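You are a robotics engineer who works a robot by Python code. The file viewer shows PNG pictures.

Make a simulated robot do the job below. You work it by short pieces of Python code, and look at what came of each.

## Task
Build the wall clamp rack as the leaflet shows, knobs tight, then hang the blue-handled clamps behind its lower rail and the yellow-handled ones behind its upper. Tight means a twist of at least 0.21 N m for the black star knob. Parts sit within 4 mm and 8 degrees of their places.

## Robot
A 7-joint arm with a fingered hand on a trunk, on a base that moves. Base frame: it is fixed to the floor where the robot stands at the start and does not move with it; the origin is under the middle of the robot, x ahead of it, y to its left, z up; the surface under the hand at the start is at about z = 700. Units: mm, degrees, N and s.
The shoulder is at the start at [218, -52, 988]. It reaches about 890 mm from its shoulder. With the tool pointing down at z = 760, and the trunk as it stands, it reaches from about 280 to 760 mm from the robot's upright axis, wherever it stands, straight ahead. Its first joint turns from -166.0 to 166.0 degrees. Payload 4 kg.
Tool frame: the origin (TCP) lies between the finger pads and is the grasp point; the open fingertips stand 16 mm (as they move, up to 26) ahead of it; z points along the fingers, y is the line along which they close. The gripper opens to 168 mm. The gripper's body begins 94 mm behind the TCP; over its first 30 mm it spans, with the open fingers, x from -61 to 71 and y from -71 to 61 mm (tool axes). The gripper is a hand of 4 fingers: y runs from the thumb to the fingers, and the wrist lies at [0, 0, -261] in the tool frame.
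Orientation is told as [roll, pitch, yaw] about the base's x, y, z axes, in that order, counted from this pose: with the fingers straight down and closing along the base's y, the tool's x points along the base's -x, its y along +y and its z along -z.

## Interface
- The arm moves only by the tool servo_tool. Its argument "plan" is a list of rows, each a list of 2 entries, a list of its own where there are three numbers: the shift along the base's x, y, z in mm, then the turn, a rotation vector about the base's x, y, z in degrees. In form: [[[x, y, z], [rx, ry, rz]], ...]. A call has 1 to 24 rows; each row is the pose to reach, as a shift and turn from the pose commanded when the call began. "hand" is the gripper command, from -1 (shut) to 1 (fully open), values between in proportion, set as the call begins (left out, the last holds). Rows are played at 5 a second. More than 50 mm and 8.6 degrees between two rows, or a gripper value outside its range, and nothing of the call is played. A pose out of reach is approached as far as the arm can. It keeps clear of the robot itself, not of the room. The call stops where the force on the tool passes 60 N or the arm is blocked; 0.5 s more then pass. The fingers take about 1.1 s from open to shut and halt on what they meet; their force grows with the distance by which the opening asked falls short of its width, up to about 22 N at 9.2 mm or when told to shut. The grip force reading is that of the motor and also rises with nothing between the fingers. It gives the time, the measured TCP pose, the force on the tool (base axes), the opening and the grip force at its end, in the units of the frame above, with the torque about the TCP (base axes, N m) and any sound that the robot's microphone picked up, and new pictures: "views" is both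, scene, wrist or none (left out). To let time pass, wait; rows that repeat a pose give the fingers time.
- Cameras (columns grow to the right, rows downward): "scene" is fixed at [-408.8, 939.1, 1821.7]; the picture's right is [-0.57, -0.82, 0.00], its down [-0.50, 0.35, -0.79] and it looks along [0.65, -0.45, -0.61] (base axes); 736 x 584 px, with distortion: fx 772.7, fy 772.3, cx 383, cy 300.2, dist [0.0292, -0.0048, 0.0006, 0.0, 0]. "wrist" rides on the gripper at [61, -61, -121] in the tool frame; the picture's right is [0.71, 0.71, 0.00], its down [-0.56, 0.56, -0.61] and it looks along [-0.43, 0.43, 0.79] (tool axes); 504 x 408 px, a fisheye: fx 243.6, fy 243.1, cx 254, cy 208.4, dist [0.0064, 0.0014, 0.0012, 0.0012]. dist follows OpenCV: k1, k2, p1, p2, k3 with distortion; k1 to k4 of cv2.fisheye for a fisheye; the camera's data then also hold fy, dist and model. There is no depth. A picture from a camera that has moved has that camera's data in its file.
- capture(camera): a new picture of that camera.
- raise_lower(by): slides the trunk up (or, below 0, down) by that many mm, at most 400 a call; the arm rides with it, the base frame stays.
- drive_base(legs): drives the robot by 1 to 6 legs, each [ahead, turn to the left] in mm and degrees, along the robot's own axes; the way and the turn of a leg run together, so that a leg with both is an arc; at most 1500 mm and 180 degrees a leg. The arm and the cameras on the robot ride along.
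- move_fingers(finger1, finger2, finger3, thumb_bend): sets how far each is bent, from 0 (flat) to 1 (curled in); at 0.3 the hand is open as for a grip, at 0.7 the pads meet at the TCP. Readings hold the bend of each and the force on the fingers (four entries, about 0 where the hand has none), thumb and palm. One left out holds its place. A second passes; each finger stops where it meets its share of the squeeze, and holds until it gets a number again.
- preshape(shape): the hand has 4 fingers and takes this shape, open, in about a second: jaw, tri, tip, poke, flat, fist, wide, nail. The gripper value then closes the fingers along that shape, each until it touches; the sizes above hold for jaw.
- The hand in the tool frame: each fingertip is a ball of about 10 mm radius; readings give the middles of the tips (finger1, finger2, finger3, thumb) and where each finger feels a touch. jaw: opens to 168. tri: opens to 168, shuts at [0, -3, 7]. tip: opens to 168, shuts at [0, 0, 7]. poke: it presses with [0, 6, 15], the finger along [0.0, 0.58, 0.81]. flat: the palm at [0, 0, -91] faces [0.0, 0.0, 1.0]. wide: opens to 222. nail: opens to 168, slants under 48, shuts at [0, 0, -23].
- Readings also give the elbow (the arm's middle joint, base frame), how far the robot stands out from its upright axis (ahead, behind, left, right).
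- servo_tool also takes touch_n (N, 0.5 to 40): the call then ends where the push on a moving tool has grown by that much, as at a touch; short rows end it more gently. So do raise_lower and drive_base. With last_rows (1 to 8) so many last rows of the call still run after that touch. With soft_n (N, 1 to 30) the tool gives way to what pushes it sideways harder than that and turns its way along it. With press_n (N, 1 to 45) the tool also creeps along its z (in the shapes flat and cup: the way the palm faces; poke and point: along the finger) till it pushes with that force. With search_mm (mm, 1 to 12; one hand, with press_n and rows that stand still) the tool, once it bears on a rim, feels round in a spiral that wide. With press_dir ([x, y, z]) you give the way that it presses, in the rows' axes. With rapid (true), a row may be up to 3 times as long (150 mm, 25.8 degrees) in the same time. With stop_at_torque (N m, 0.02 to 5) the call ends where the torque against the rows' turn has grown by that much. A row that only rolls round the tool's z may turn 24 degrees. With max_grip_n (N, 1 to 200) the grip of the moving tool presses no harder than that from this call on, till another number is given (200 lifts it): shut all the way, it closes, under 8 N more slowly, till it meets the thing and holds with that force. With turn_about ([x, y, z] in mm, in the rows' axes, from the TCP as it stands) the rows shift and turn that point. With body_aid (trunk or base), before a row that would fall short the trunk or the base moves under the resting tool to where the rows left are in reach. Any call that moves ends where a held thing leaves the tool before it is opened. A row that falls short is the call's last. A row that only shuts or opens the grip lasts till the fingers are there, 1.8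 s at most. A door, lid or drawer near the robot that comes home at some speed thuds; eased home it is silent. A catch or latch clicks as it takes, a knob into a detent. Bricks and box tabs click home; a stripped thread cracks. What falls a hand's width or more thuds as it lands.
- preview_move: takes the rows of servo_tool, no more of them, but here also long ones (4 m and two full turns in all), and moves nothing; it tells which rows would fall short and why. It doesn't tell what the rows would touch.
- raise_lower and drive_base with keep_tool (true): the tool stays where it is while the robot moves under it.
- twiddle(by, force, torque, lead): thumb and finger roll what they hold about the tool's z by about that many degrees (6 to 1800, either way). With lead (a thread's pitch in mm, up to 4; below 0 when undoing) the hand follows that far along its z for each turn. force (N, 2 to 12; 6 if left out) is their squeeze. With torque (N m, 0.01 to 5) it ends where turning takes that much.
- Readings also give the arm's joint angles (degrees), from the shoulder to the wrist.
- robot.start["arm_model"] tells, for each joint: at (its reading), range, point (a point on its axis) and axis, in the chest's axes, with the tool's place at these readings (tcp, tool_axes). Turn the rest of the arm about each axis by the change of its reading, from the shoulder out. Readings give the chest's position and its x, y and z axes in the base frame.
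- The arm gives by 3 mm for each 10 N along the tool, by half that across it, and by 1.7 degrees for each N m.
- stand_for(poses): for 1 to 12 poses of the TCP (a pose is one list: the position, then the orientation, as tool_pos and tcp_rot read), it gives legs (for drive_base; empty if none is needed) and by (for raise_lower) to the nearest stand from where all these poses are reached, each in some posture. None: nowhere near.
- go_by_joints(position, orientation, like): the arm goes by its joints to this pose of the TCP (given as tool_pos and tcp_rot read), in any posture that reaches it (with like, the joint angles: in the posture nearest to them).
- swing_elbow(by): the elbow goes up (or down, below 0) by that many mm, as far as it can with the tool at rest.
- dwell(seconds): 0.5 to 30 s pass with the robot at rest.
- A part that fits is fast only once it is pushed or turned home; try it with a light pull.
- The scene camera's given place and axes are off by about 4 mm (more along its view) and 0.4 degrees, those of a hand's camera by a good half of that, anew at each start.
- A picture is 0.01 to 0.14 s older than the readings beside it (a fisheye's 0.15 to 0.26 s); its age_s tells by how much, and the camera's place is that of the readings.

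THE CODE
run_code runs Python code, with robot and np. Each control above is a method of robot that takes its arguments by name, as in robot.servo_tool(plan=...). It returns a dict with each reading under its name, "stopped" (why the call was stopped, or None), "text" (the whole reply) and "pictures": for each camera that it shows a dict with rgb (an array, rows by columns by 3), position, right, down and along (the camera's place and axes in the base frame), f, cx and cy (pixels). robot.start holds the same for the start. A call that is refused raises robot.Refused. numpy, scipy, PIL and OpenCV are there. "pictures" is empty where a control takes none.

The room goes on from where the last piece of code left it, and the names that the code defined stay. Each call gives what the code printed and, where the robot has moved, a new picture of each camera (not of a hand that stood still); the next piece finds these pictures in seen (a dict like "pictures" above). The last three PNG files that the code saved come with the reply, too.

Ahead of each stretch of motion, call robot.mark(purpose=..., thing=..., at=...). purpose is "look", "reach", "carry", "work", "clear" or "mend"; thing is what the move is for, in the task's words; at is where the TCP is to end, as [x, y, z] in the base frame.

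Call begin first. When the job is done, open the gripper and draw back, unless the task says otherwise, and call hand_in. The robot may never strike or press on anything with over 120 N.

Request:
begin()

```text
The code runs in /workdir/runs/start0.
clock: 0.0
tool_pos: [499.4, -20.4, 1139.8]
tcp_rot: [0.0, 0.1, -0.1]
contact_force: [-0.2, 0.1, 0.8]
wrist_torque: [0.02, -0.02, 0.03]
grip_width: 167.9
gripper_force: 0.1
shape: jaw
bend: [0.3, 0.3, 0.3, 0.3]
finger forces: [0.0, 0.0, 0.0, 0.1, 0.1, 0.0]
fingertips: [[93.4, -0.7, 6.4], [0.0, 92.4, 7.7], [-93.9, 0.0, 6.8], [0.3, -93.4, 6.8]]
joint angles: [18.1, -24.3, -7.1, 90.5, 0.0, 96.6, -83.8]
elbow: [222.6, -51.9, 1332.5]
trunk travel left (down, up): [-552.0, 38.0]
robot x, y, heading: [-2.3, -3.0, 0.2]
stands out: [605.0, 255.0, 267.0, 267.0]
chest position: [-0.1, 0.4, 1068.3]
chest axes: [[1.0, 0.0, 0.0], [0.0, 1.0, 0.0], [0.0, 0.0, 1.0]]
at 0 s; pictures: scene, wrist
```

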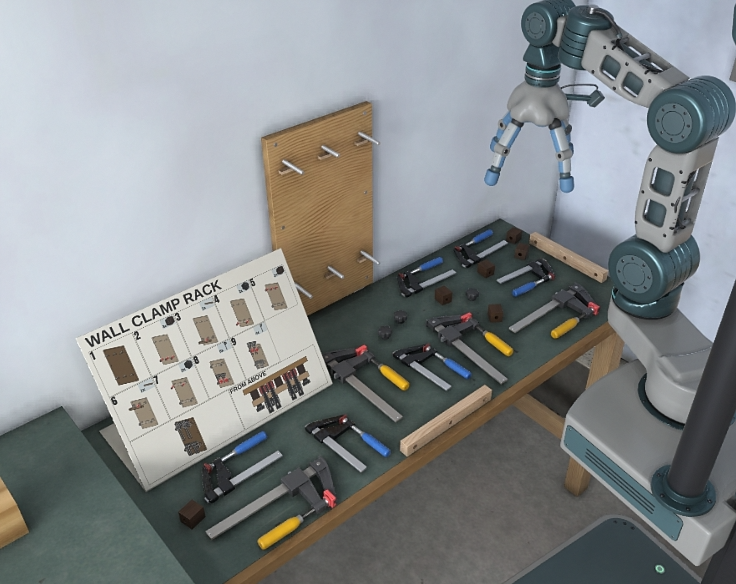

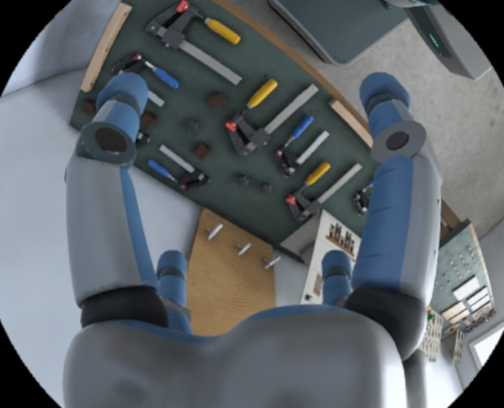

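```python
import cv2, os
from PIL import Image
print(robot.start.keys())
print(robot.start['arm_model'])
P=robot.start['pictures']
for k,v in P.items(): print(k,{a:b for a,b in v.items() if a!='rgb'})
sc=P['scene']['rgb']
def crop(im,x0,y0,x1,y1,s,name,interp=cv2.INTER_CUBIC):
    c=cv2.resize(im[y0:y1,x0:x1],None,fx=s,fy=s,interpolation=interp)
    Image.fromarray(c).save(name)
crop(sc,60,235,350,500,4,'a.png')
crop(sc,370,190,630,400,5,'b.png')
crop(sc,160,330,520,570,3.5,'c.png')
```

```text
dict_keys(['stopped', 'text', 'clock', 'tool_pos', 'tcp_rot', 'contact_force', 'wrist_torque', 'grip_width', 'gripper_force', 'shape', 'bend', 'finger forces', 'fingertips', 'joint angles', 'elbow', 'trunk travel left (down, up)', 'robot x, y, heading', 'stands out', 'chest position', 'chest axes', 'pictures', 'arm_model'])
{'at': [18.12, -24.27, -7.1, 90.53, -0.04, 96.57, -83.81], 'range': [[-164.0, 164.0], [-135.0, 135.0], [-84.0, 118.0], [2.0, 147.0], [-84.0, 84.0], [-115.0, 115.0], [-172.0, 172.0]], 'point': [[60.0, 0.0, -159.7], [217.8, -51.7, -79.7], [217.8, -51.7, 0.1], [221.0, -51.3, 264.8], [425.8, -29.2, 324.7], [499.8, -21.2, 333.3], [499.8, -21.2, 263.3]], 'axis': [[0.0, 0.0, -1.0], [0.0, 0.0, -1.0], [-0.1073, 0.9942, 0.0], [-0.1073, 0.9942, 0.0], [0.1139, 0.0123, -0.9934], [-0.1079, 0.9942, 0.0], [0.0, 0.0, -1.0]], 'slides': [False, False, False, False, False, False, False], 'tcp': [499.8, -21.2, 72.5], 'tool_axes': [[-1.0, -0.0001, 0.0], [-0.0001, 1.0, 0.0], [0.0, 0.0, -1.0]]}
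scene {'position': array([-408.8,  939.1, 1821.7]), 'right': array([-0.5679, -0.8231,  0.    ]), 'down': array([-0.5026,  0.3468, -0.7919]), 'along': array([ 0.6518, -0.4498, -0.6106]), 'f': 772.7, 'cx': 383.0, 'cy': 300.2, 'fy': 772.3, 'dist': array([ 0.0292, -0.0048,  0.0006,  0.    ,  0.    ]), 'model': 'radial', 'age_s': 0.071}
wrist {'position': array([ 438.5,  -83.2, 1262.1]), 'right': array([-7.068e-01,  7.075e-01,  7.000e-04]), 'down': array([0.5586, 0.5574, 0.6142]), 'along': array([ 0.4341,  0.4345, -0.7892]), 'f': 243.6, 'cx': 254.0, 'cy': 208.4, 'fy': 243.1, 'dist': array([0.0064, 0.0014, 0.0012, 0.0012]), 'model': 'fisheye', 'age_s': 0.228}
at 0 s; pictures: a.png, b.png, c.png
```

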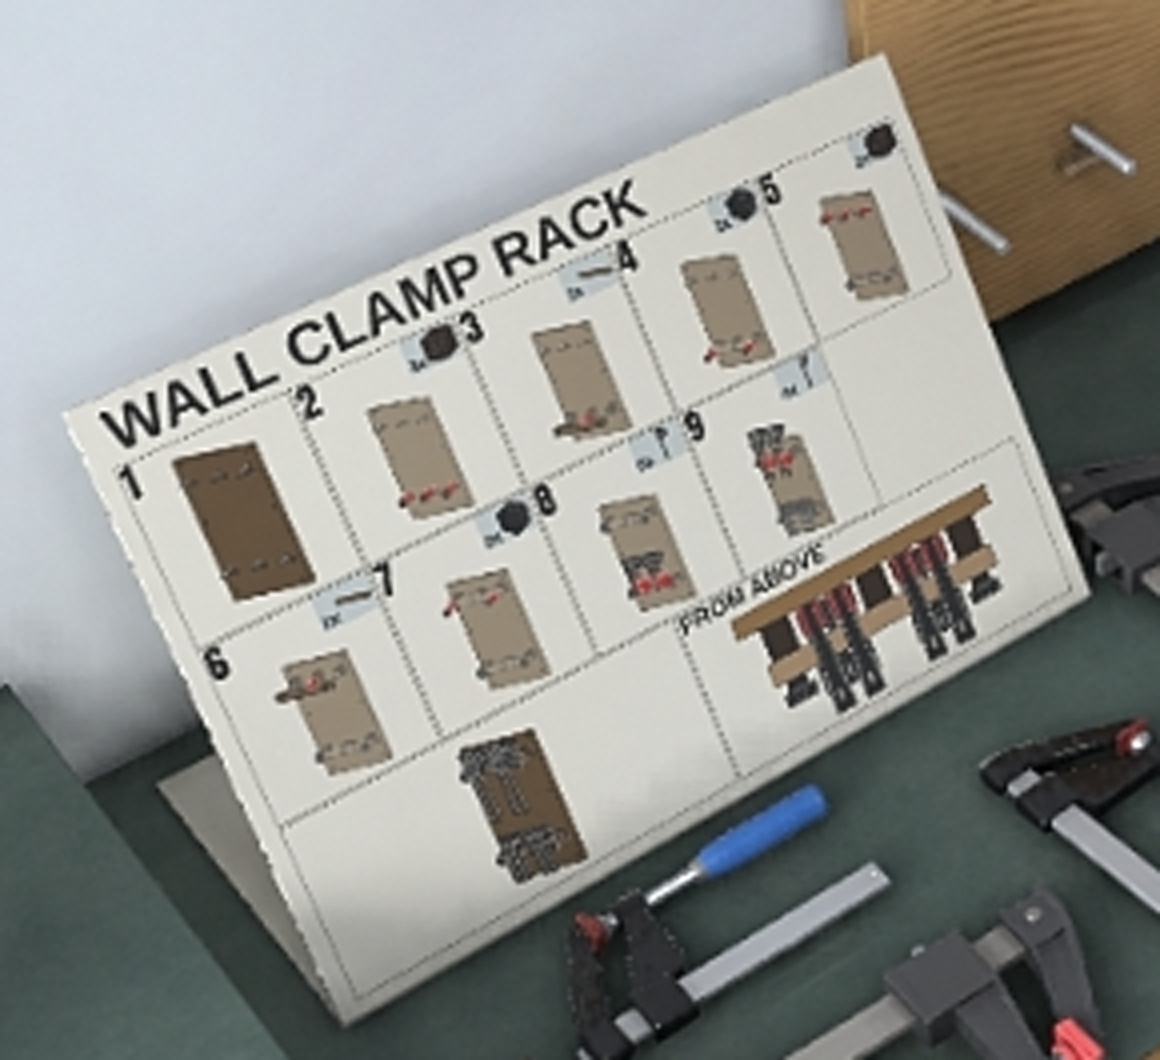

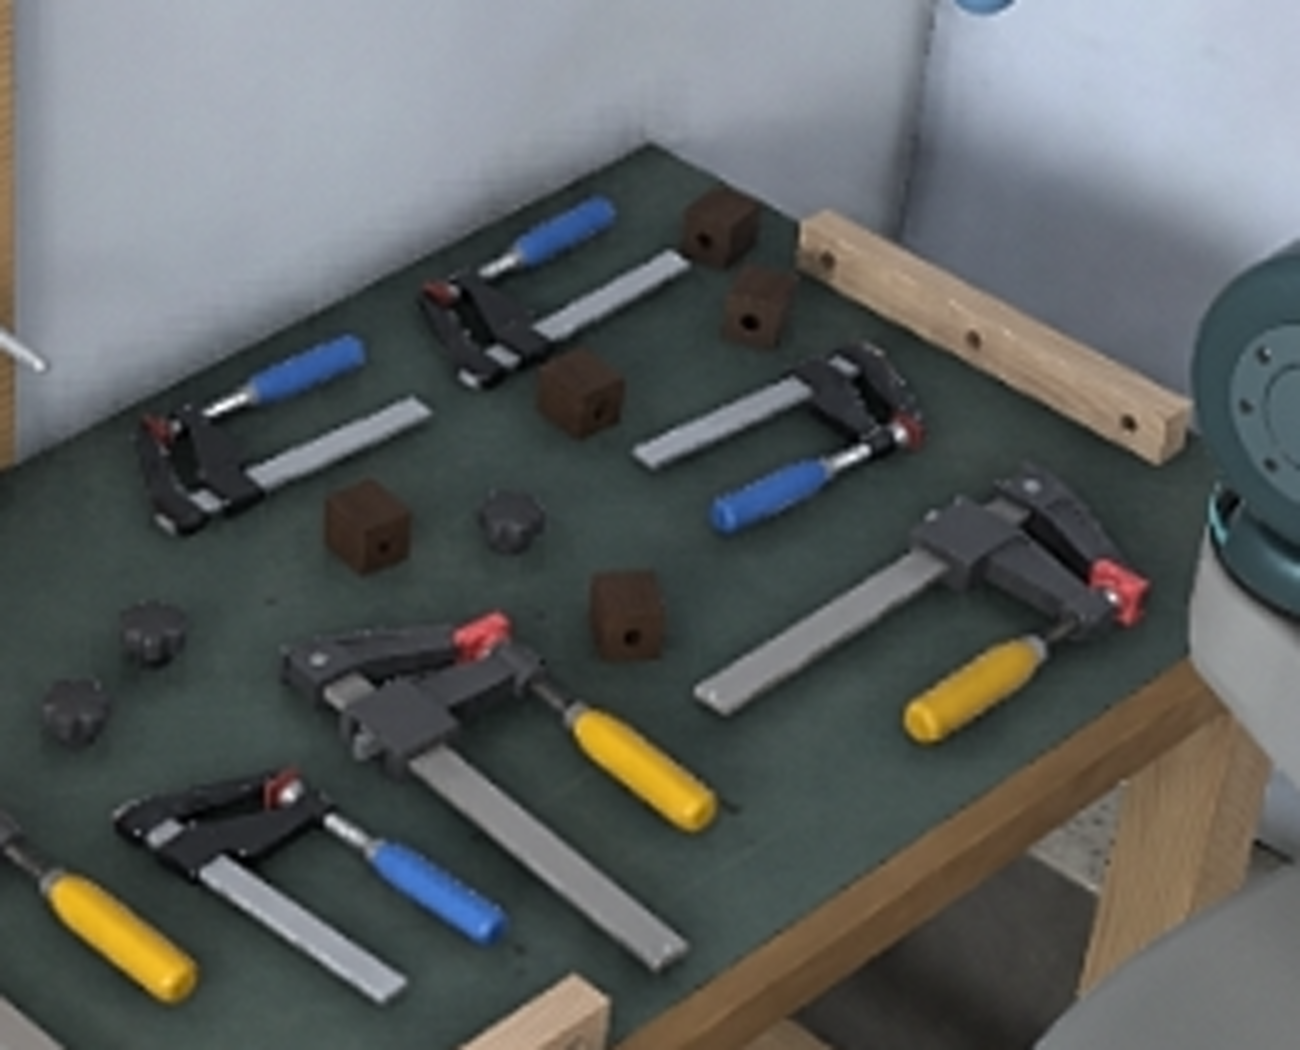

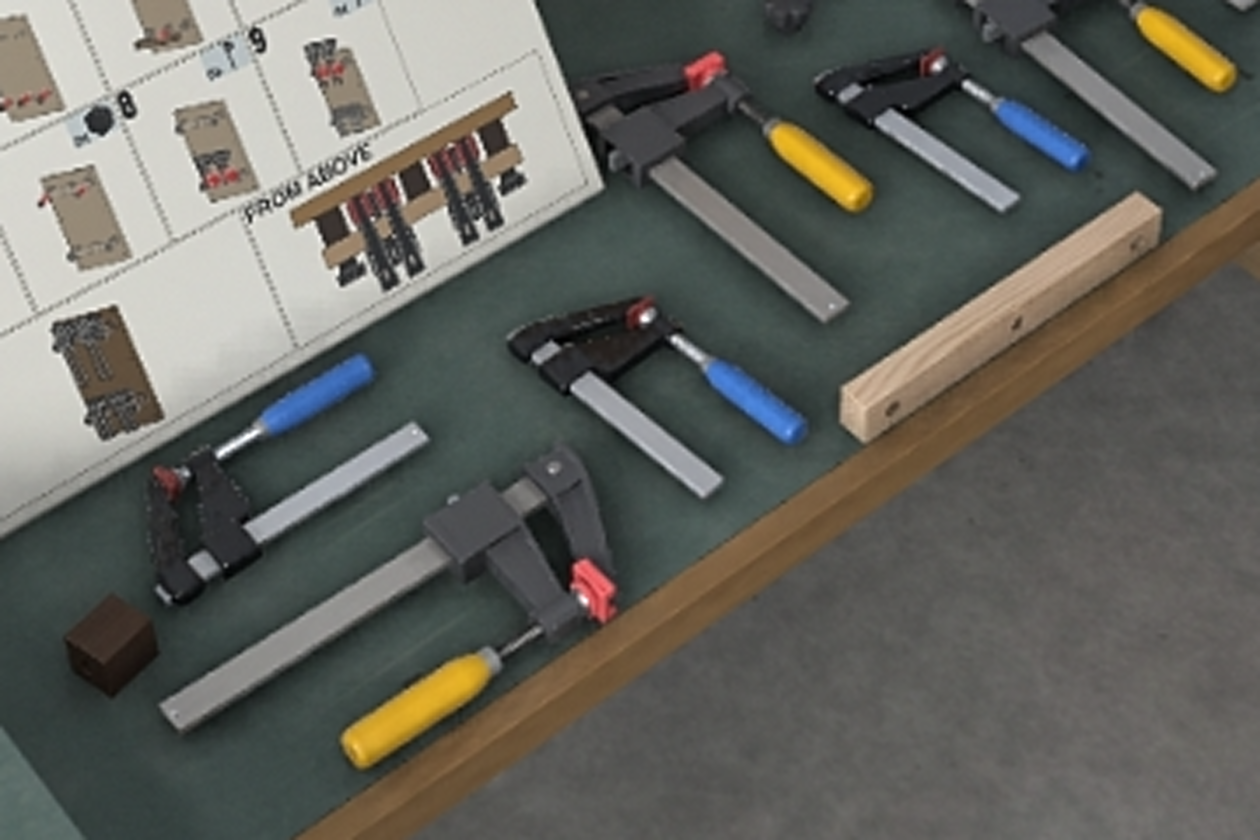

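```python
def avg(cam,n=8):
    ims=[];
    for i in range(n):
        r=robot.capture(camera=cam); p=r['pictures'][cam]; ims.append(p['rgb'].astype(float))
    p=dict(p); p['rgb']=np.clip(np.mean(ims,0),0,255).astype(np.uint8); p['std']=np.std(ims,0).mean()
    return p
S0=avg('scene',10); W0=avg('wrist',10)
print(S0['std'],W0['std'], robot.capture(camera='scene')['clock'] if 'clock' in robot.capture(camera='scene') else None)
sc=S0['rgb']
src=np.float32([[76,338],[281,248.5],[332,384],[146,491]])
dst=np.float32([[0,0],[1500,0],[1500,1060],[0,1060]])
H=cv2.getPerspectiveTransform(src,dst)
Image.fromarray(cv2.warpPerspective(sc,H,(1500,1060),flags=cv2.INTER_LANCZOS4)).save('a.png')
crop(W0['rgb'],60,0,400,290,4,'b.png',cv2.INTER_LANCZOS4)
crop(sc,240,90,400,330,5,'c.png',cv2.INTER_LANCZOS4)
```

```text
0.7137326593142125 5.19133296972356 None
at 0 s; pictures: a.png, b.png, c.png
```

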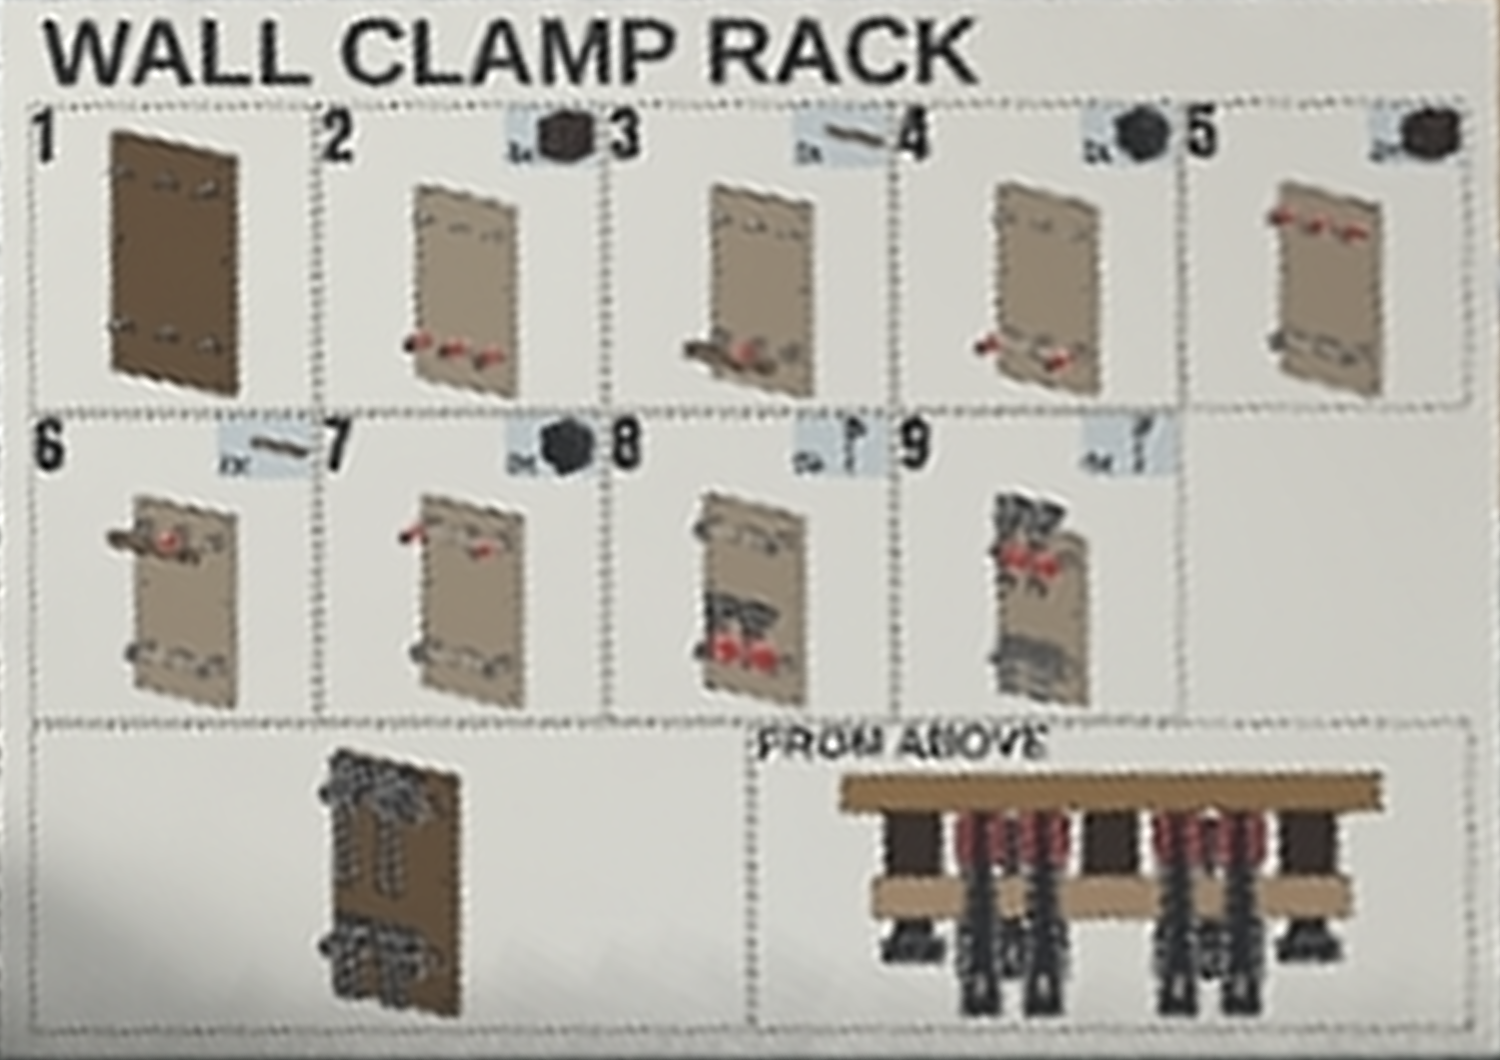

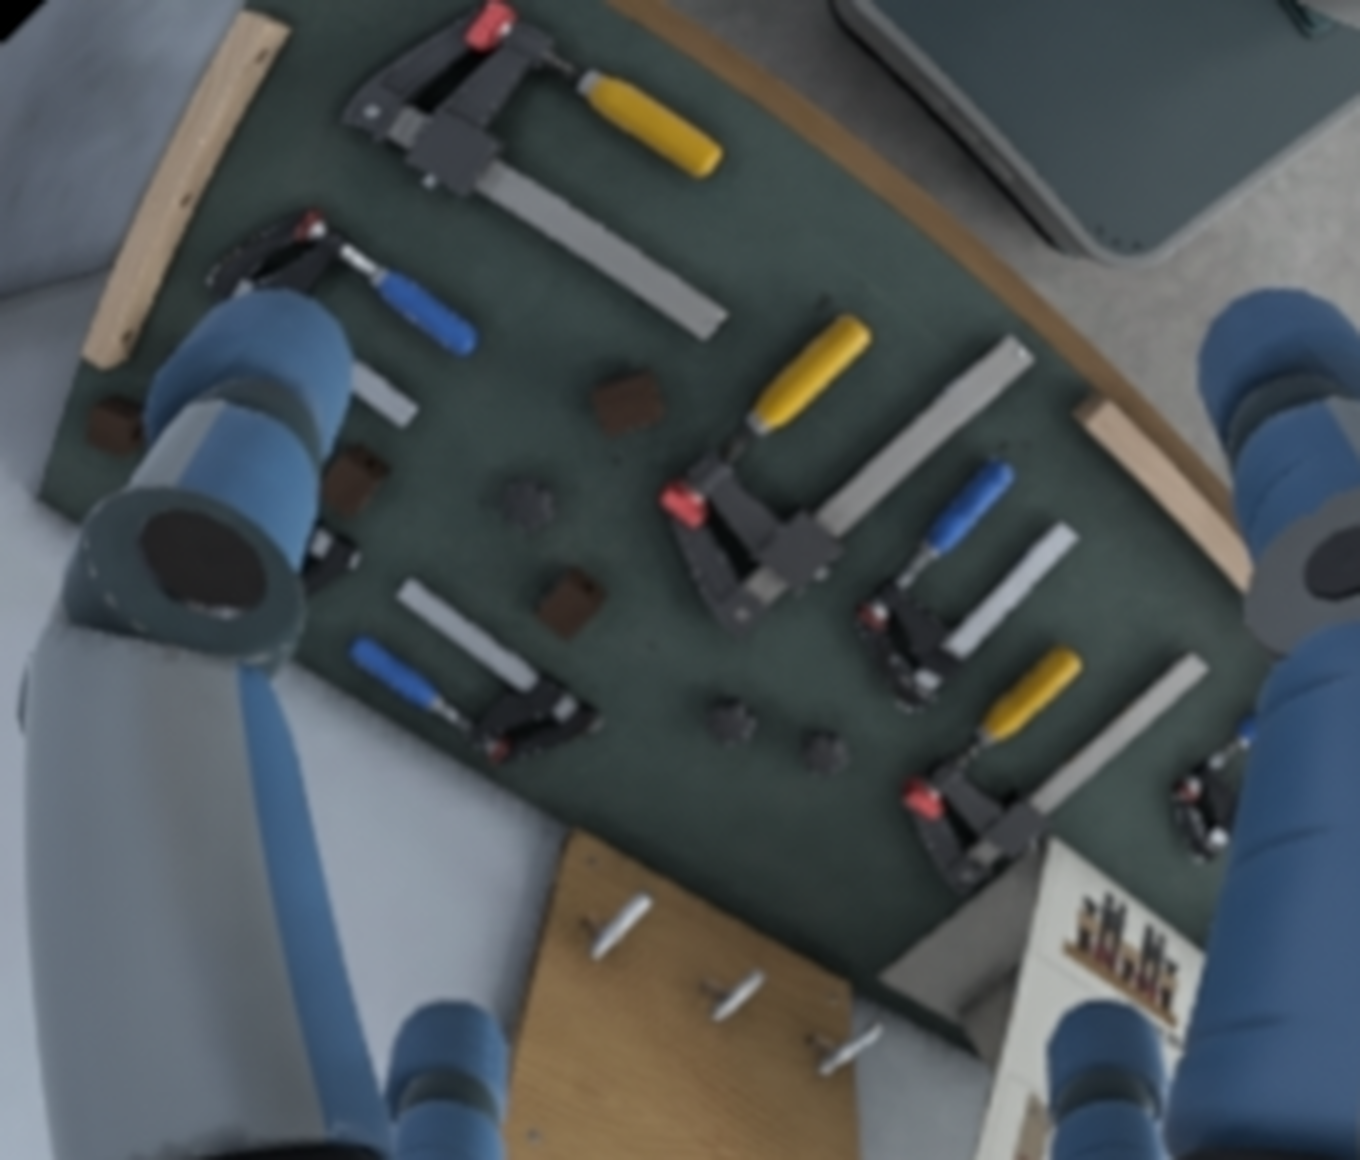

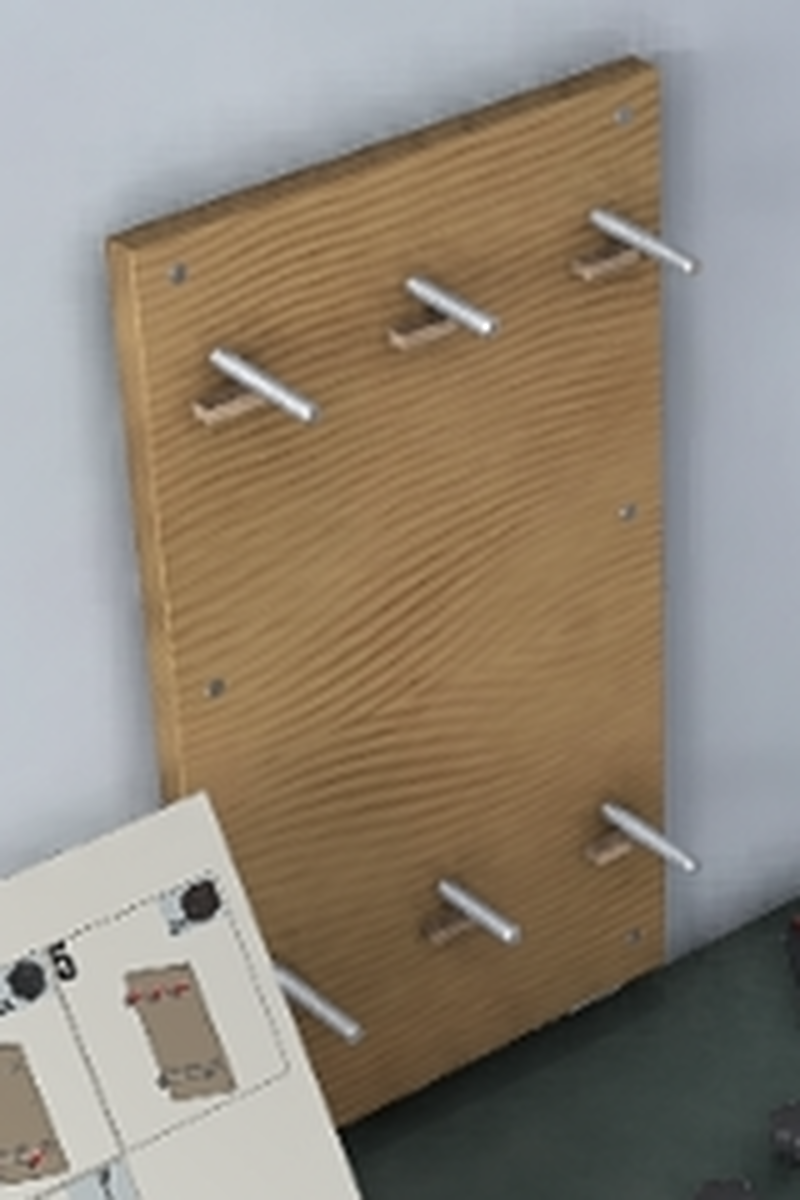

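```python
from scipy.spatial.transform import Rotation as Rot
from scipy.optimize import least_squares
np.set_printoptions(precision=2,suppress=True,linewidth=160)
def camR(p):
    M=np.array([p['right'],p['down'],p['along']],float)
    u,s,vt=np.linalg.svd(M); return u@vt
def Kof(p): return np.array([[p['f'],0,p['cx']],[0,p['fy'],p['cy']],[0,0,1.]])
def proj(p,X):
    X=np.atleast_2d(np.array(X,float)); c=(X-p['position'])@camR(p).T
    d=p['dist']
    if p['model']=='fisheye':
        r=np.hypot(c[:,0],c[:,1])+1e-12; th=np.arctan2(r,c[:,2])
        td=th*(1+d[0]*th**2+d[1]*th**4+d[2]*th**6+d[3]*th**8)
        x=c[:,0]/r*td; y=c[:,1]/r*td
    else:
        a=c[:,0]/c[:,2]; b=c[:,1]/c[:,2]; r2=a*a+b*b
        k=1+d[0]*r2+d[1]*r2**2+d[4]*r2**3
        x=a*k+2*d[2]*a*b+d[3]*(r2+2*a*a); y=b*k+d[2]*(r2+2*b*b)+2*d[3]*a*b
    return np.stack([x*p['f']+p['cx'],y*p['fy']+p['cy']],1)
def ray(p,uv):
    d=p['dist']
    if p['model']=='fisheye':
        x=(uv[0]-p['cx'])/p['f']; y=(uv[1]-p['cy'])/p['fy']; td=np.hypot(x,y)+1e-12; th=td
        for i in range(20): th=td/(1+d[0]*th**2+d[1]*th**4+d[2]*th**6+d[3]*th**8)
        v=np.array([x/td*np.sin(th),y/td*np.sin(th),np.cos(th)])
    else:
        q=cv2.undistortPoints(np.array([[uv]],float),Kof(p),np.array(d,float))[0,0]
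        v=np.array([q[0],q[1],1.]); v/=np.linalg.norm(v)
    return camR(p).T@v
def hit(p,uv,val,ax=2):
    r=ray(p,uv); o=np.array(p['position'],float); return o+r*(val-o[ax])/r[ax]
def tri(obs):
    A=np.zeros((3,3));b=np.zeros(3)
    for p,uv in obs:
        r=ray(p,uv); M=np.eye(3)-np.outer(r,r); A+=M; b+=M@p['position']
    X=np.linalg.solve(A,b)
    return X,[float(np.linalg.norm(np.cross(X-p['position'],ray(p,uv)))) for p,uv in obs]
def un(x0,y0,s,u,v): return (x0+(u+.5)/s-.5,y0+(v+.5)/s-.5)
Wc=lambda u,v:un(60,0,4,u,v); Sc=lambda u,v:un(240,90,5,u,v); Sb=lambda u,v:un(370,190,5,u,v)
pairs={'studR tip':(Sc(692,865),Wc(645,901)),'studR base':(Sc(608,810),Wc(596,955)),'studM tip':(Sc(514,935),Wc(759,976)),'studM base':(Sc(445,887),Wc(718,1016)),'studL tip':(Sc(356,1034),Wc(879,1029)),
'corner':(Sb(650,143),Wc(38,495)),'knob1':(Sb(75,705),Wc(826,752)),'knob2':(Sb(153,627),Wc(731,719)),'knob3':(Sb(511,513),Wc(527,503)),'screw':(Sc(634,936),Wc(590,861)),'screwm':(Sc(626,512),Wc(535,1135)),
'rivet':(Sb(319,659),Wc(742,612)),'rivet2':(Sb(1033,485),Wc(372,111)),'barend':(Sb(711,694),Wc(712,320))}
for k,(a,b) in pairs.items(): print(k,*tri([(S0,a),(W0,b)]))
def ortho(p,xr,yr,z,s,name=None):
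    xs=np.arange(xr[1],xr[0],-1/s); ys=np.arange(yr[1],yr[0],-1/s)
    Y,X=np.meshgrid(ys,xs)
    uv=proj(p,np.stack([X.ravel(),Y.ravel(),np.full(X.size,z)],1)).astype(np.float32)
    im=cv2.remap(p['rgb'],uv[:,0].reshape(X.shape),uv[:,1].reshape(X.shape),cv2.INTER_CUBIC)
    if name: Image.fromarray(im).save(name)
    return im
def grid(im,xr,yr,s,step=50):
    im=im.copy()
    for x in np.arange(np.ceil(xr[0]/step)*step,xr[1],step):
        v=int(round((xr[1]-x)*s)); cv2.line(im,(0,v),(12,v),(255,255,0),1); cv2.putText(im,'%d'%x,(14,v+4),0,0.4,(255,255,0),1)
        for y in np.arange(np.ceil(yr[0]/step)*step,yr[1],step):
            u=int(round((yr[1]-y)*s)); cv2.drawMarker(im,(u,v),(255,255,0),cv2.MARKER_CROSS,5,1)
    for y in np.arange(np.ceil(yr[0]/step)*step,yr[1],step):
        u=int(round((yr[1]-y)*s)); cv2.putText(im,'%d'%y,(u-12,14),0,0.4,(255,255,0),1)
    return im
xr=(280,900);yr=(-500,850)
Image.fromarray(grid(ortho(S0,xr,yr,710,1.15),xr,yr,1.15)).save('a.png')
Image.fromarray(grid(ortho(W0,xr,yr,710,1.15),xr,yr,1.15)).save('b.png')
crop(sc,0,0,736,584,2,'c.png',cv2.INTER_LANCZOS4)
```

```text
studR tip [772.26 136.74 826.17] [1.4771831820125345, 1.4771831820122983]
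studR base [830.31 143.99 826.59] [1.3243994957633047, 1.3243994957630547]
studM tip [771.14 231.53 826.03] [2.304709871613085, 2.3047098716126655]
studM base [817.87 238.44 827.36] [2.313173234115823, 2.3131732341154416]
studL tip [749.16 325.25 827.03] [1.1052160277333303, 1.1052160277329313]
corner [ 900.35 -355.33  705.17] [3.3403913459982317, 3.3403913459960317]
knob1 [666.82 189.38 722.82] [3.543493966645951, 3.5434939666456238]
knob2 [693.34 127.86 721.51] [3.6021422641896046, 3.602142264189021]
knob3 [667.65 -61.28 722.33] [3.043400940866957, 3.043400940865934]
screw [834.81 126.93 744.39] [2.5712406324369312, 2.5712406324364605]
screwm [834.35 128.58 974.05] [2.581317579653206, 2.5813175796521795]
rivet [632.6   79.67 721.89] [3.228271818686979, 3.2282718186861015]
rivet2 [ 544.17 -277.62  724.89] [1.4114004522372856, 1.4114004522363675]
barend [517.69 -54.21 717.64] [4.273771295694178, 4.27377129569203]
at 0 s; pictures: a.png, b.png, c.png
```

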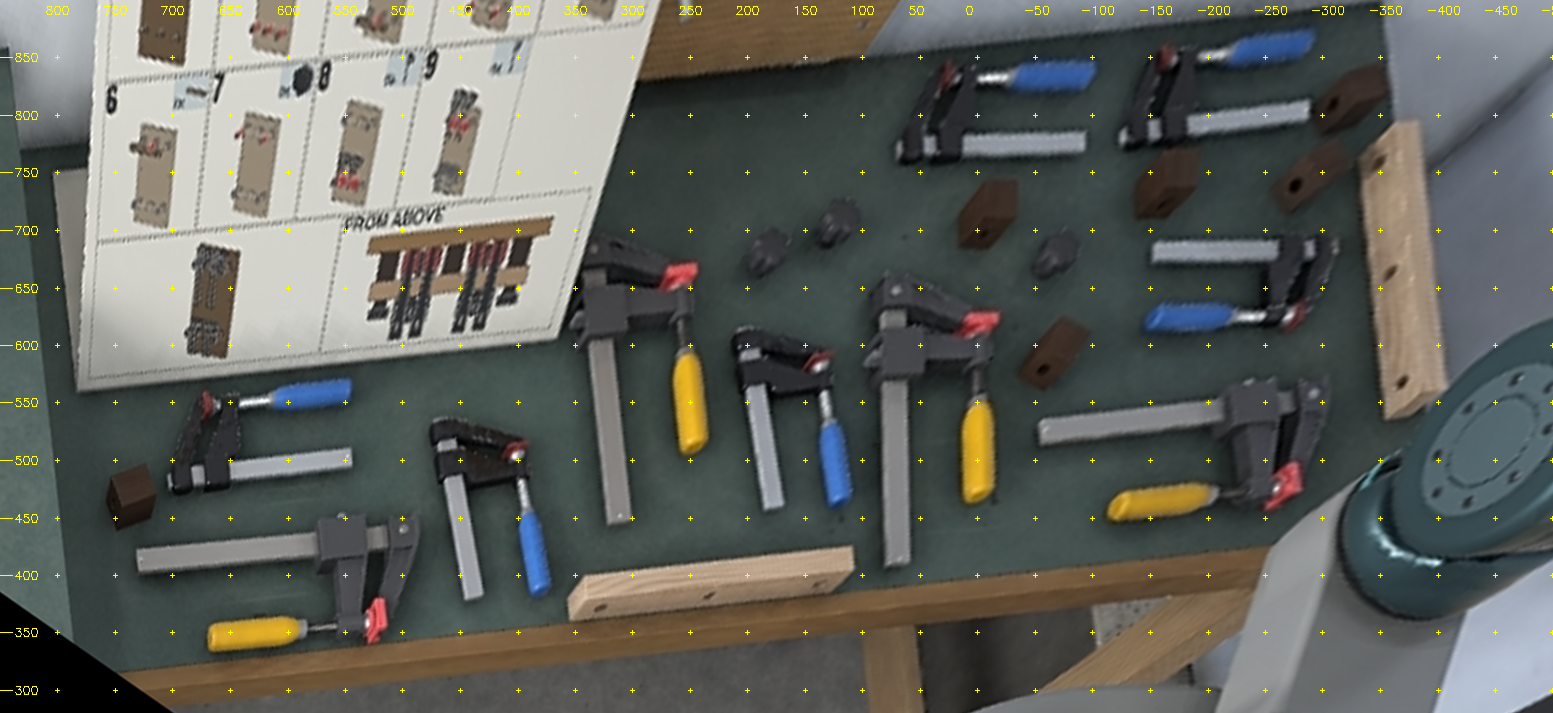

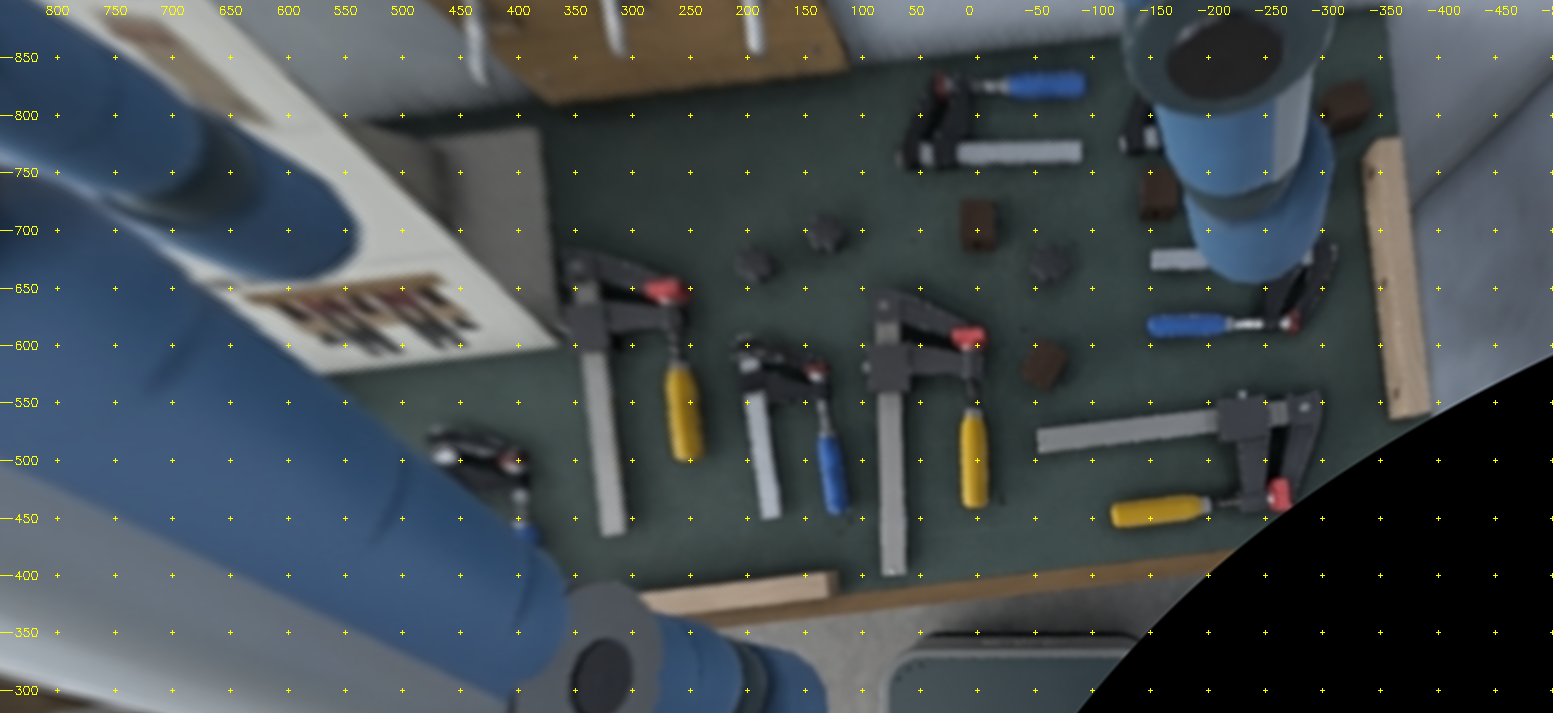

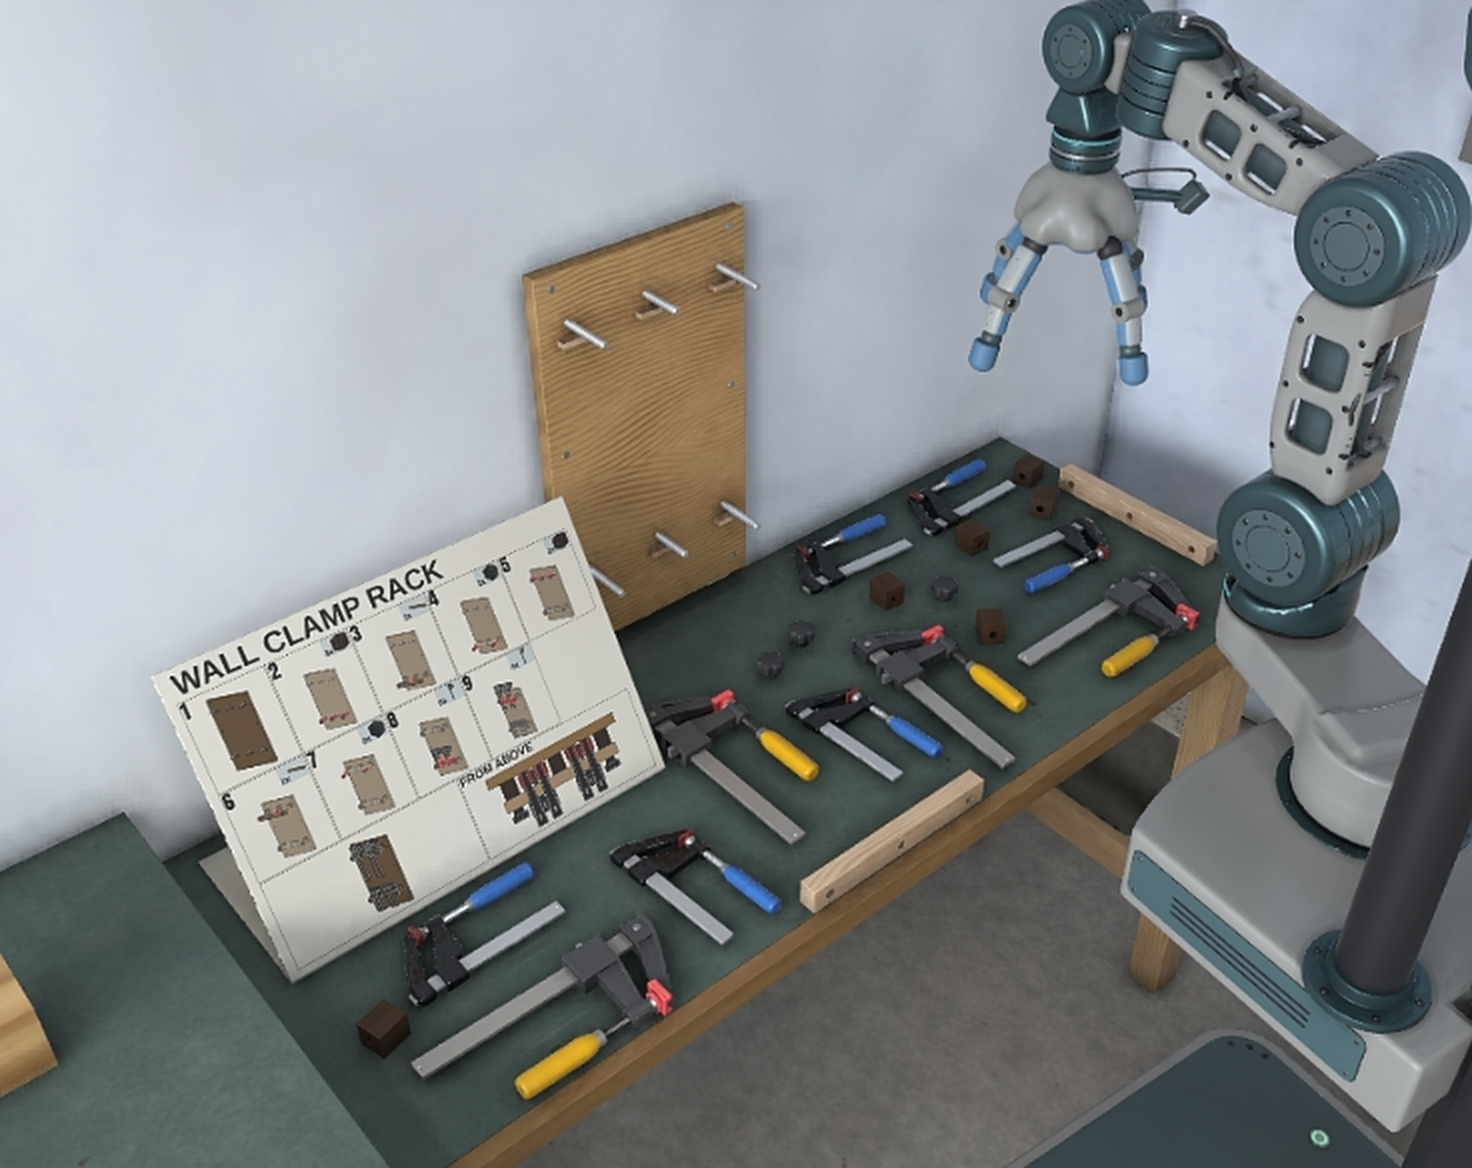

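```python
AM=robot.start['arm_model']
q0=np.array(AM['at']); QR=np.array(AM['range']); PT=np.array(AM['point']); AX=np.array(AM['axis']); AX/=np.linalg.norm(AX,axis=1)[:,None]
R0=np.diag([-1.,1,-1])
def rv(v): return Rot.from_rotvec(np.radians(v)).as_matrix()
def Rx(a): return rv([a,0,0])
def Ry(a): return rv([0,a,0])
def Rz(a): return rv([0,0,a])
def rpy2R(r): return Rot.from_euler('xyz',r,degrees=True).as_matrix()@R0
def R2rpy(R): return Rot.from_matrix(R@R0.T).as_euler('xyz',degrees=True)
def fk(q,chest=(0,0,1068.3),head=0):
    R=Rz(head); t=np.array(chest,float); pts=[];axs=[]
    for i in range(7):
        pts.append(R@PT[i]+t); axs.append(R@AX[i])
        Ri=rv(AX[i]*(q[i]-q0[i])); t=R@(PT[i]-Ri@PT[i])+t; R=R@Ri
    return R@np.array(AM['tcp'])+t,R@R0,np.array(pts),np.array(axs)
print(fk(np.zeros(7)))
# board features in scene only, with plane fit
for k,uv in {'BL':Sc(342,1131),'BR':Sc(665,963)}.items(): print(k,hit(S0,uv,700))
for k,uv in {'leaf BR':(332,384),'leaf BL':(146,491),'leaf backL':(99.5,430),'corner':Sb(650,143),'edge1':(228,581),'edge2':(606,322)}.items(): print(k,hit(S0,uv,700))
print('w',hit(W0,Wc(1053,838),700),hit(W0,Wc(880,975),700),hit(W0,Wc(575,828),700),hit(W0,Wc(850,985),700))
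```

```text
(array([ 226.01,   -0.07, 1877.89]), array([[-0., -1.,  0.],
       [ 1., -0., -0.],
       [ 0., -0.,  1.]]), array([[  60.  ,    0.  ,  908.6 ],
       [ 226.05,   -0.06,  988.6 ],
       [ 226.05,   -0.06, 1068.4 ],
       [ 261.97,    0.  , 1330.67],
       [ 226.03,   -0.01, 1542.16],
       [ 226.01,   -0.05, 1617.09],
       [ 226.01,   -0.05, 1687.09]]), array([[ 0.,  0., -1.],
       [ 0.,  0., -1.],
       [-0.,  1.,  0.],
       [-0.,  1.,  0.],
       [ 1.,  0.,  0.],
       [-0.,  1.,  0.],
       [ 0., -0.,  1.]]))
BL [838.5  289.48 700.  ]
BR [862.55  92.82 700.  ]
leaf BR [613.5  362.76 700.  ]
leaf BL [568.53 781.37 700.  ]
leaf backL [761.44 801.35 700.  ]
corner [ 910.83 -361.66  700.  ]
edge1 [320.78 738.85 700.  ]
edge2 [ 431.62 -260.76  700.  ]
w [603.19 375.02 700.  ] [792.08 391.3  700.  ] [848.44 115.92 700.  ] [817.79 382.36 700.  ]
at 0 s; pictures: none, as the robot has not moved
```

```python
LOG=[]
def show(r,keys=('clock','stopped','tool_pos','tcp_rot','contact_force','wrist_torque','grip_width','gripper_force','bend','finger forces','fingertips','joint angles')):
    LOG.append(r)
    print('; '.join('%s=%s'%(k,r.get(k)) for k in keys if k in r))
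robot.mark(purpose='reach',thing='first spacer',at=[705,0,718])
r=robot.preshape(shape='poke'); print(r['text'])
A1=avg('scene',3); B1=avg('wrist',4)
r=robot.move_fingers(finger2=0.5,thumb_bend=0.5); print(r['text'])
A2=avg('scene',3); B2=avg('wrist',4)
def cat(ims,name,s=1):
    h=max(i.shape[0] for i in ims)
    im=np.hstack([np.pad(i,((0,h-i.shape[0]),(0,4),(0,0))) for i in ims])
    if s!=1: im=cv2.resize(im,None,fx=s,fy=s,interpolation=cv2.INTER_CUBIC)
    Image.fromarray(im).save(name)
cat([A['rgb'][50:210,470:620] for A in (S0,A1,A2)],'a.png',3.5)
cat([B1['rgb'],B2['rgb']],'b.png',1.5)
```

```text
clock: 1.6
tool_pos: [499.4, -20.4, 1139.8]
tcp_rot: [0.0, 0.1, -0.1]
contact_force: [-0.6, 0.0, 0.0]
wrist_torque: [0.02, 0.01, 0.0]
grip_width: 0.0
gripper_force: 0.1
shape: poke
bend: [0.73, 0.73, 0.73, 0.7]
finger forces: [0.0, 0.0, 0.0, 0.0, 0.0, 0.0]
fingertips: [[19.7, 0.1, -24.0], [-0.2, 17.7, -23.6], [-20.4, -0.3, -23.4], [0.7, 5.2, 4.9]]
joint angles: [18.1, -24.3, -7.1, 90.5, 0.0, 96.6, -83.8]
elbow: [222.6, -51.9, 1332.5]
trunk travel left (down, up): [-552.0, 38.0]
robot x, y, heading: [-2.3, -3.0, 0.2]
stands out: [590.0, 255.0, 267.0, 267.0]
chest position: [-0.1, 0.4, 1068.3]
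chest axes: [[1.0, 0.0, 0.0], [0.0, 1.0, 0.0], [0.0, 0.0, 1.0]]
clock: 2.9
tool_pos: [499.4, -20.4, 1139.8]
tcp_rot: [0.0, 0.1, -0.1]
contact_force: [0.4, -0.5, -1.3]
mean force: [-0.03, 0.2, -0.17]
wrist_torque: [0.02, -0.01, -0.02]
grip_width: 31.2
gripper_force: 0.1
shape: fingers
bend: [0.73, 0.66, 0.73, 0.61]
finger forces: [0.0, 0.0, 0.1, 0.1, 0.1, 0.0]
fingertips: [[20.9, -0.3, -26.4], [-0.1, 26.2, -11.9], [-20.8, -0.3, -26.3], [-0.3, -26.9, 5.7]]
joint angles: [18.1, -24.3, -7.1, 90.5, 0.0, 96.6, -83.8]
elbow: [222.6, -51.9, 1332.5]
trunk travel left (down, up): [-552.0, 38.0]
robot x, y, heading: [-2.3, -3.0, 0.2]
stands out: [592.0, 255.0, 267.0, 267.0]
chest position: [-0.1, 0.4, 1068.3]
chest axes: [[1.0, 0.0, 0.0], [0.0, 1.0, 0.0], [0.0, 0.0, 1.0]]
at 3 s; pictures: scene, wrist, a.png, b.png
```

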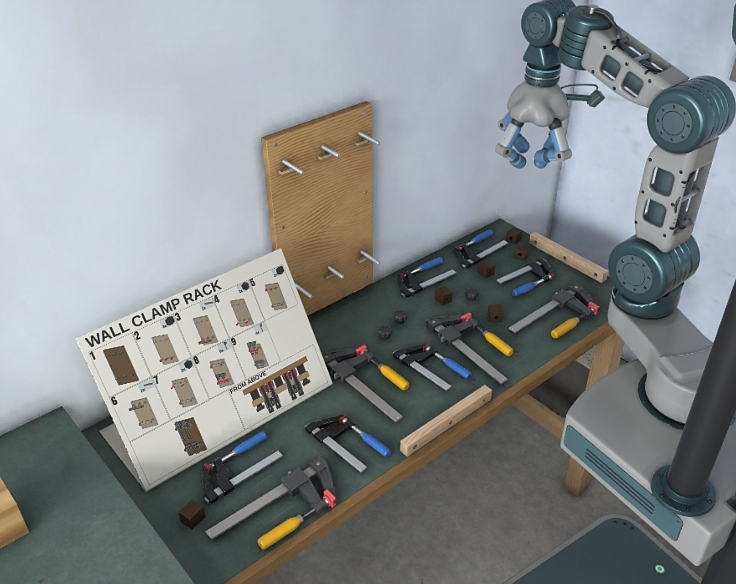

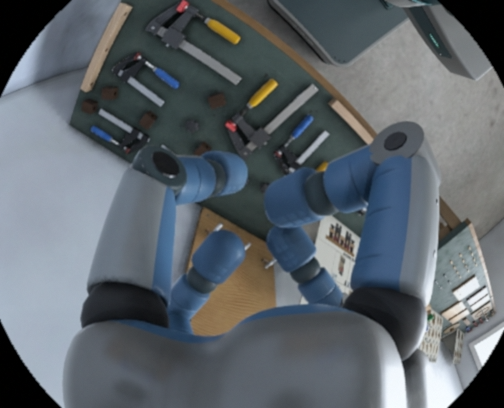

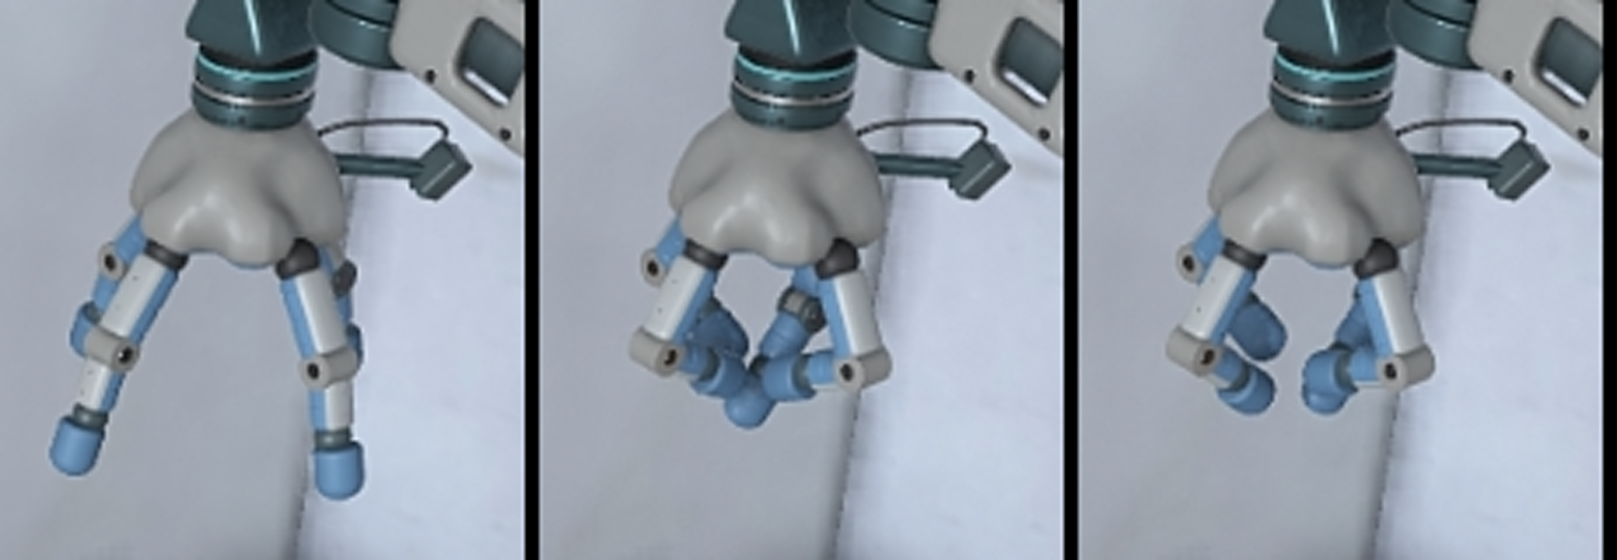

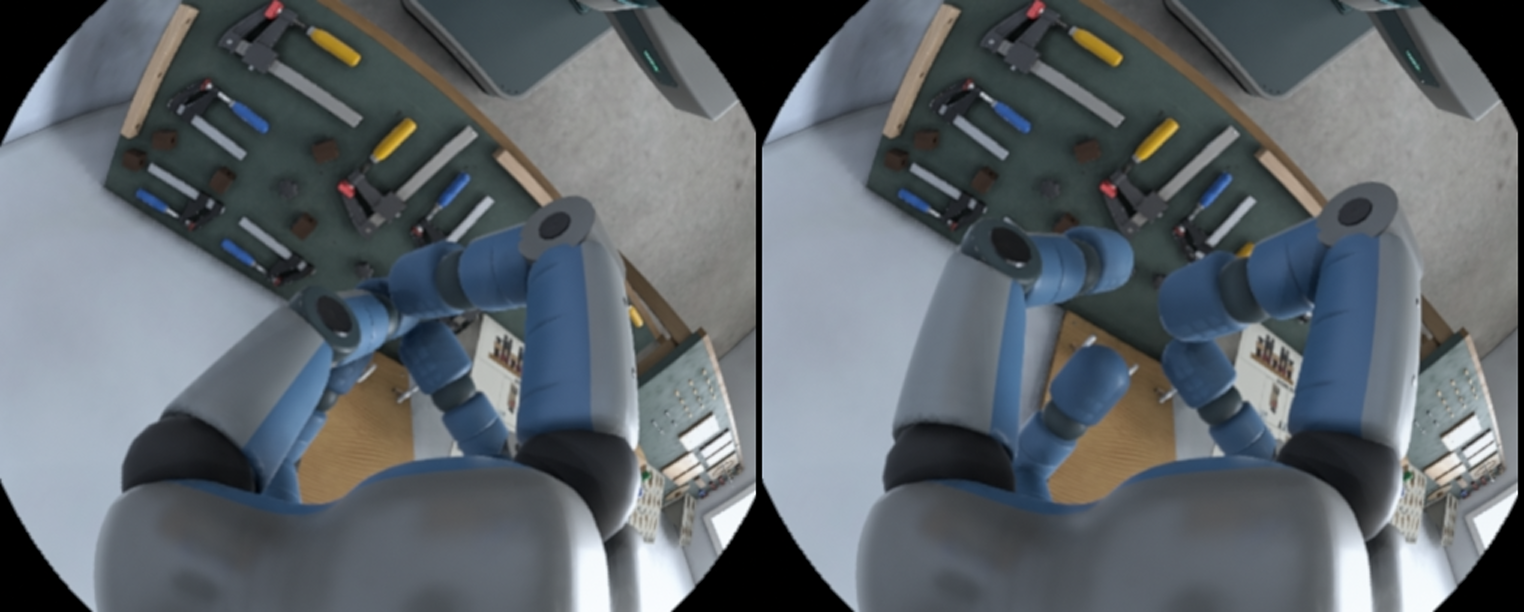

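```python
def toolpose(r): return np.array(r['tool_pos'],float),rpy2R(r['tcp_rot'])
tp,tR=toolpose(r)
def camtool(p,tp,tR):
    d=dict(p); d['position']=tR.T@(p['position']-tp)
    for k in('right','down','along'): d[k]=tR.T@p[k]
    return d
CT=camtool(W0,tp,tR); print(CT['position'],camR(CT))
B3=avg('wrist',8)
crop(W0['rgb'],40,50,470,370,3,'a.png'); crop(B3['rgb'],40,50,470,370,3,'b.png')
for off in(8,10,12):
    print(off,'f1 open',hit(CT,(398,140),-off,1),'th open',hit(CT,(111,139),off,0),'f1 poke',hit(CT,(394,139),-off,1),'th now',hit(CT,(166,163),off,0))
```

```text
[  61.    -62.91 -122.19] [[ 0.71  0.71  0.  ]
 [-0.56  0.56 -0.62]
 [-0.43  0.44  0.79]]
8 f1 open [ 78.59  -8.   -48.6 ] th open [  8.   -79.82 -50.51] f1 poke [ 77.87  -8.   -46.63] th now [  8.  -58.  -41.2]
10 f1 open [ 77.95 -10.   -51.28] th open [ 10.   -79.18 -53.22] f1 poke [ 77.25 -10.   -49.38] th now [ 10.   -58.19 -44.25]
12 f1 open [ 77.31 -12.   -53.96] th open [ 12.   -78.54 -55.92] f1 poke [ 76.64 -12.   -52.13] th now [ 12.   -58.37 -47.31]
at 3 s; pictures: a.png, b.png
```

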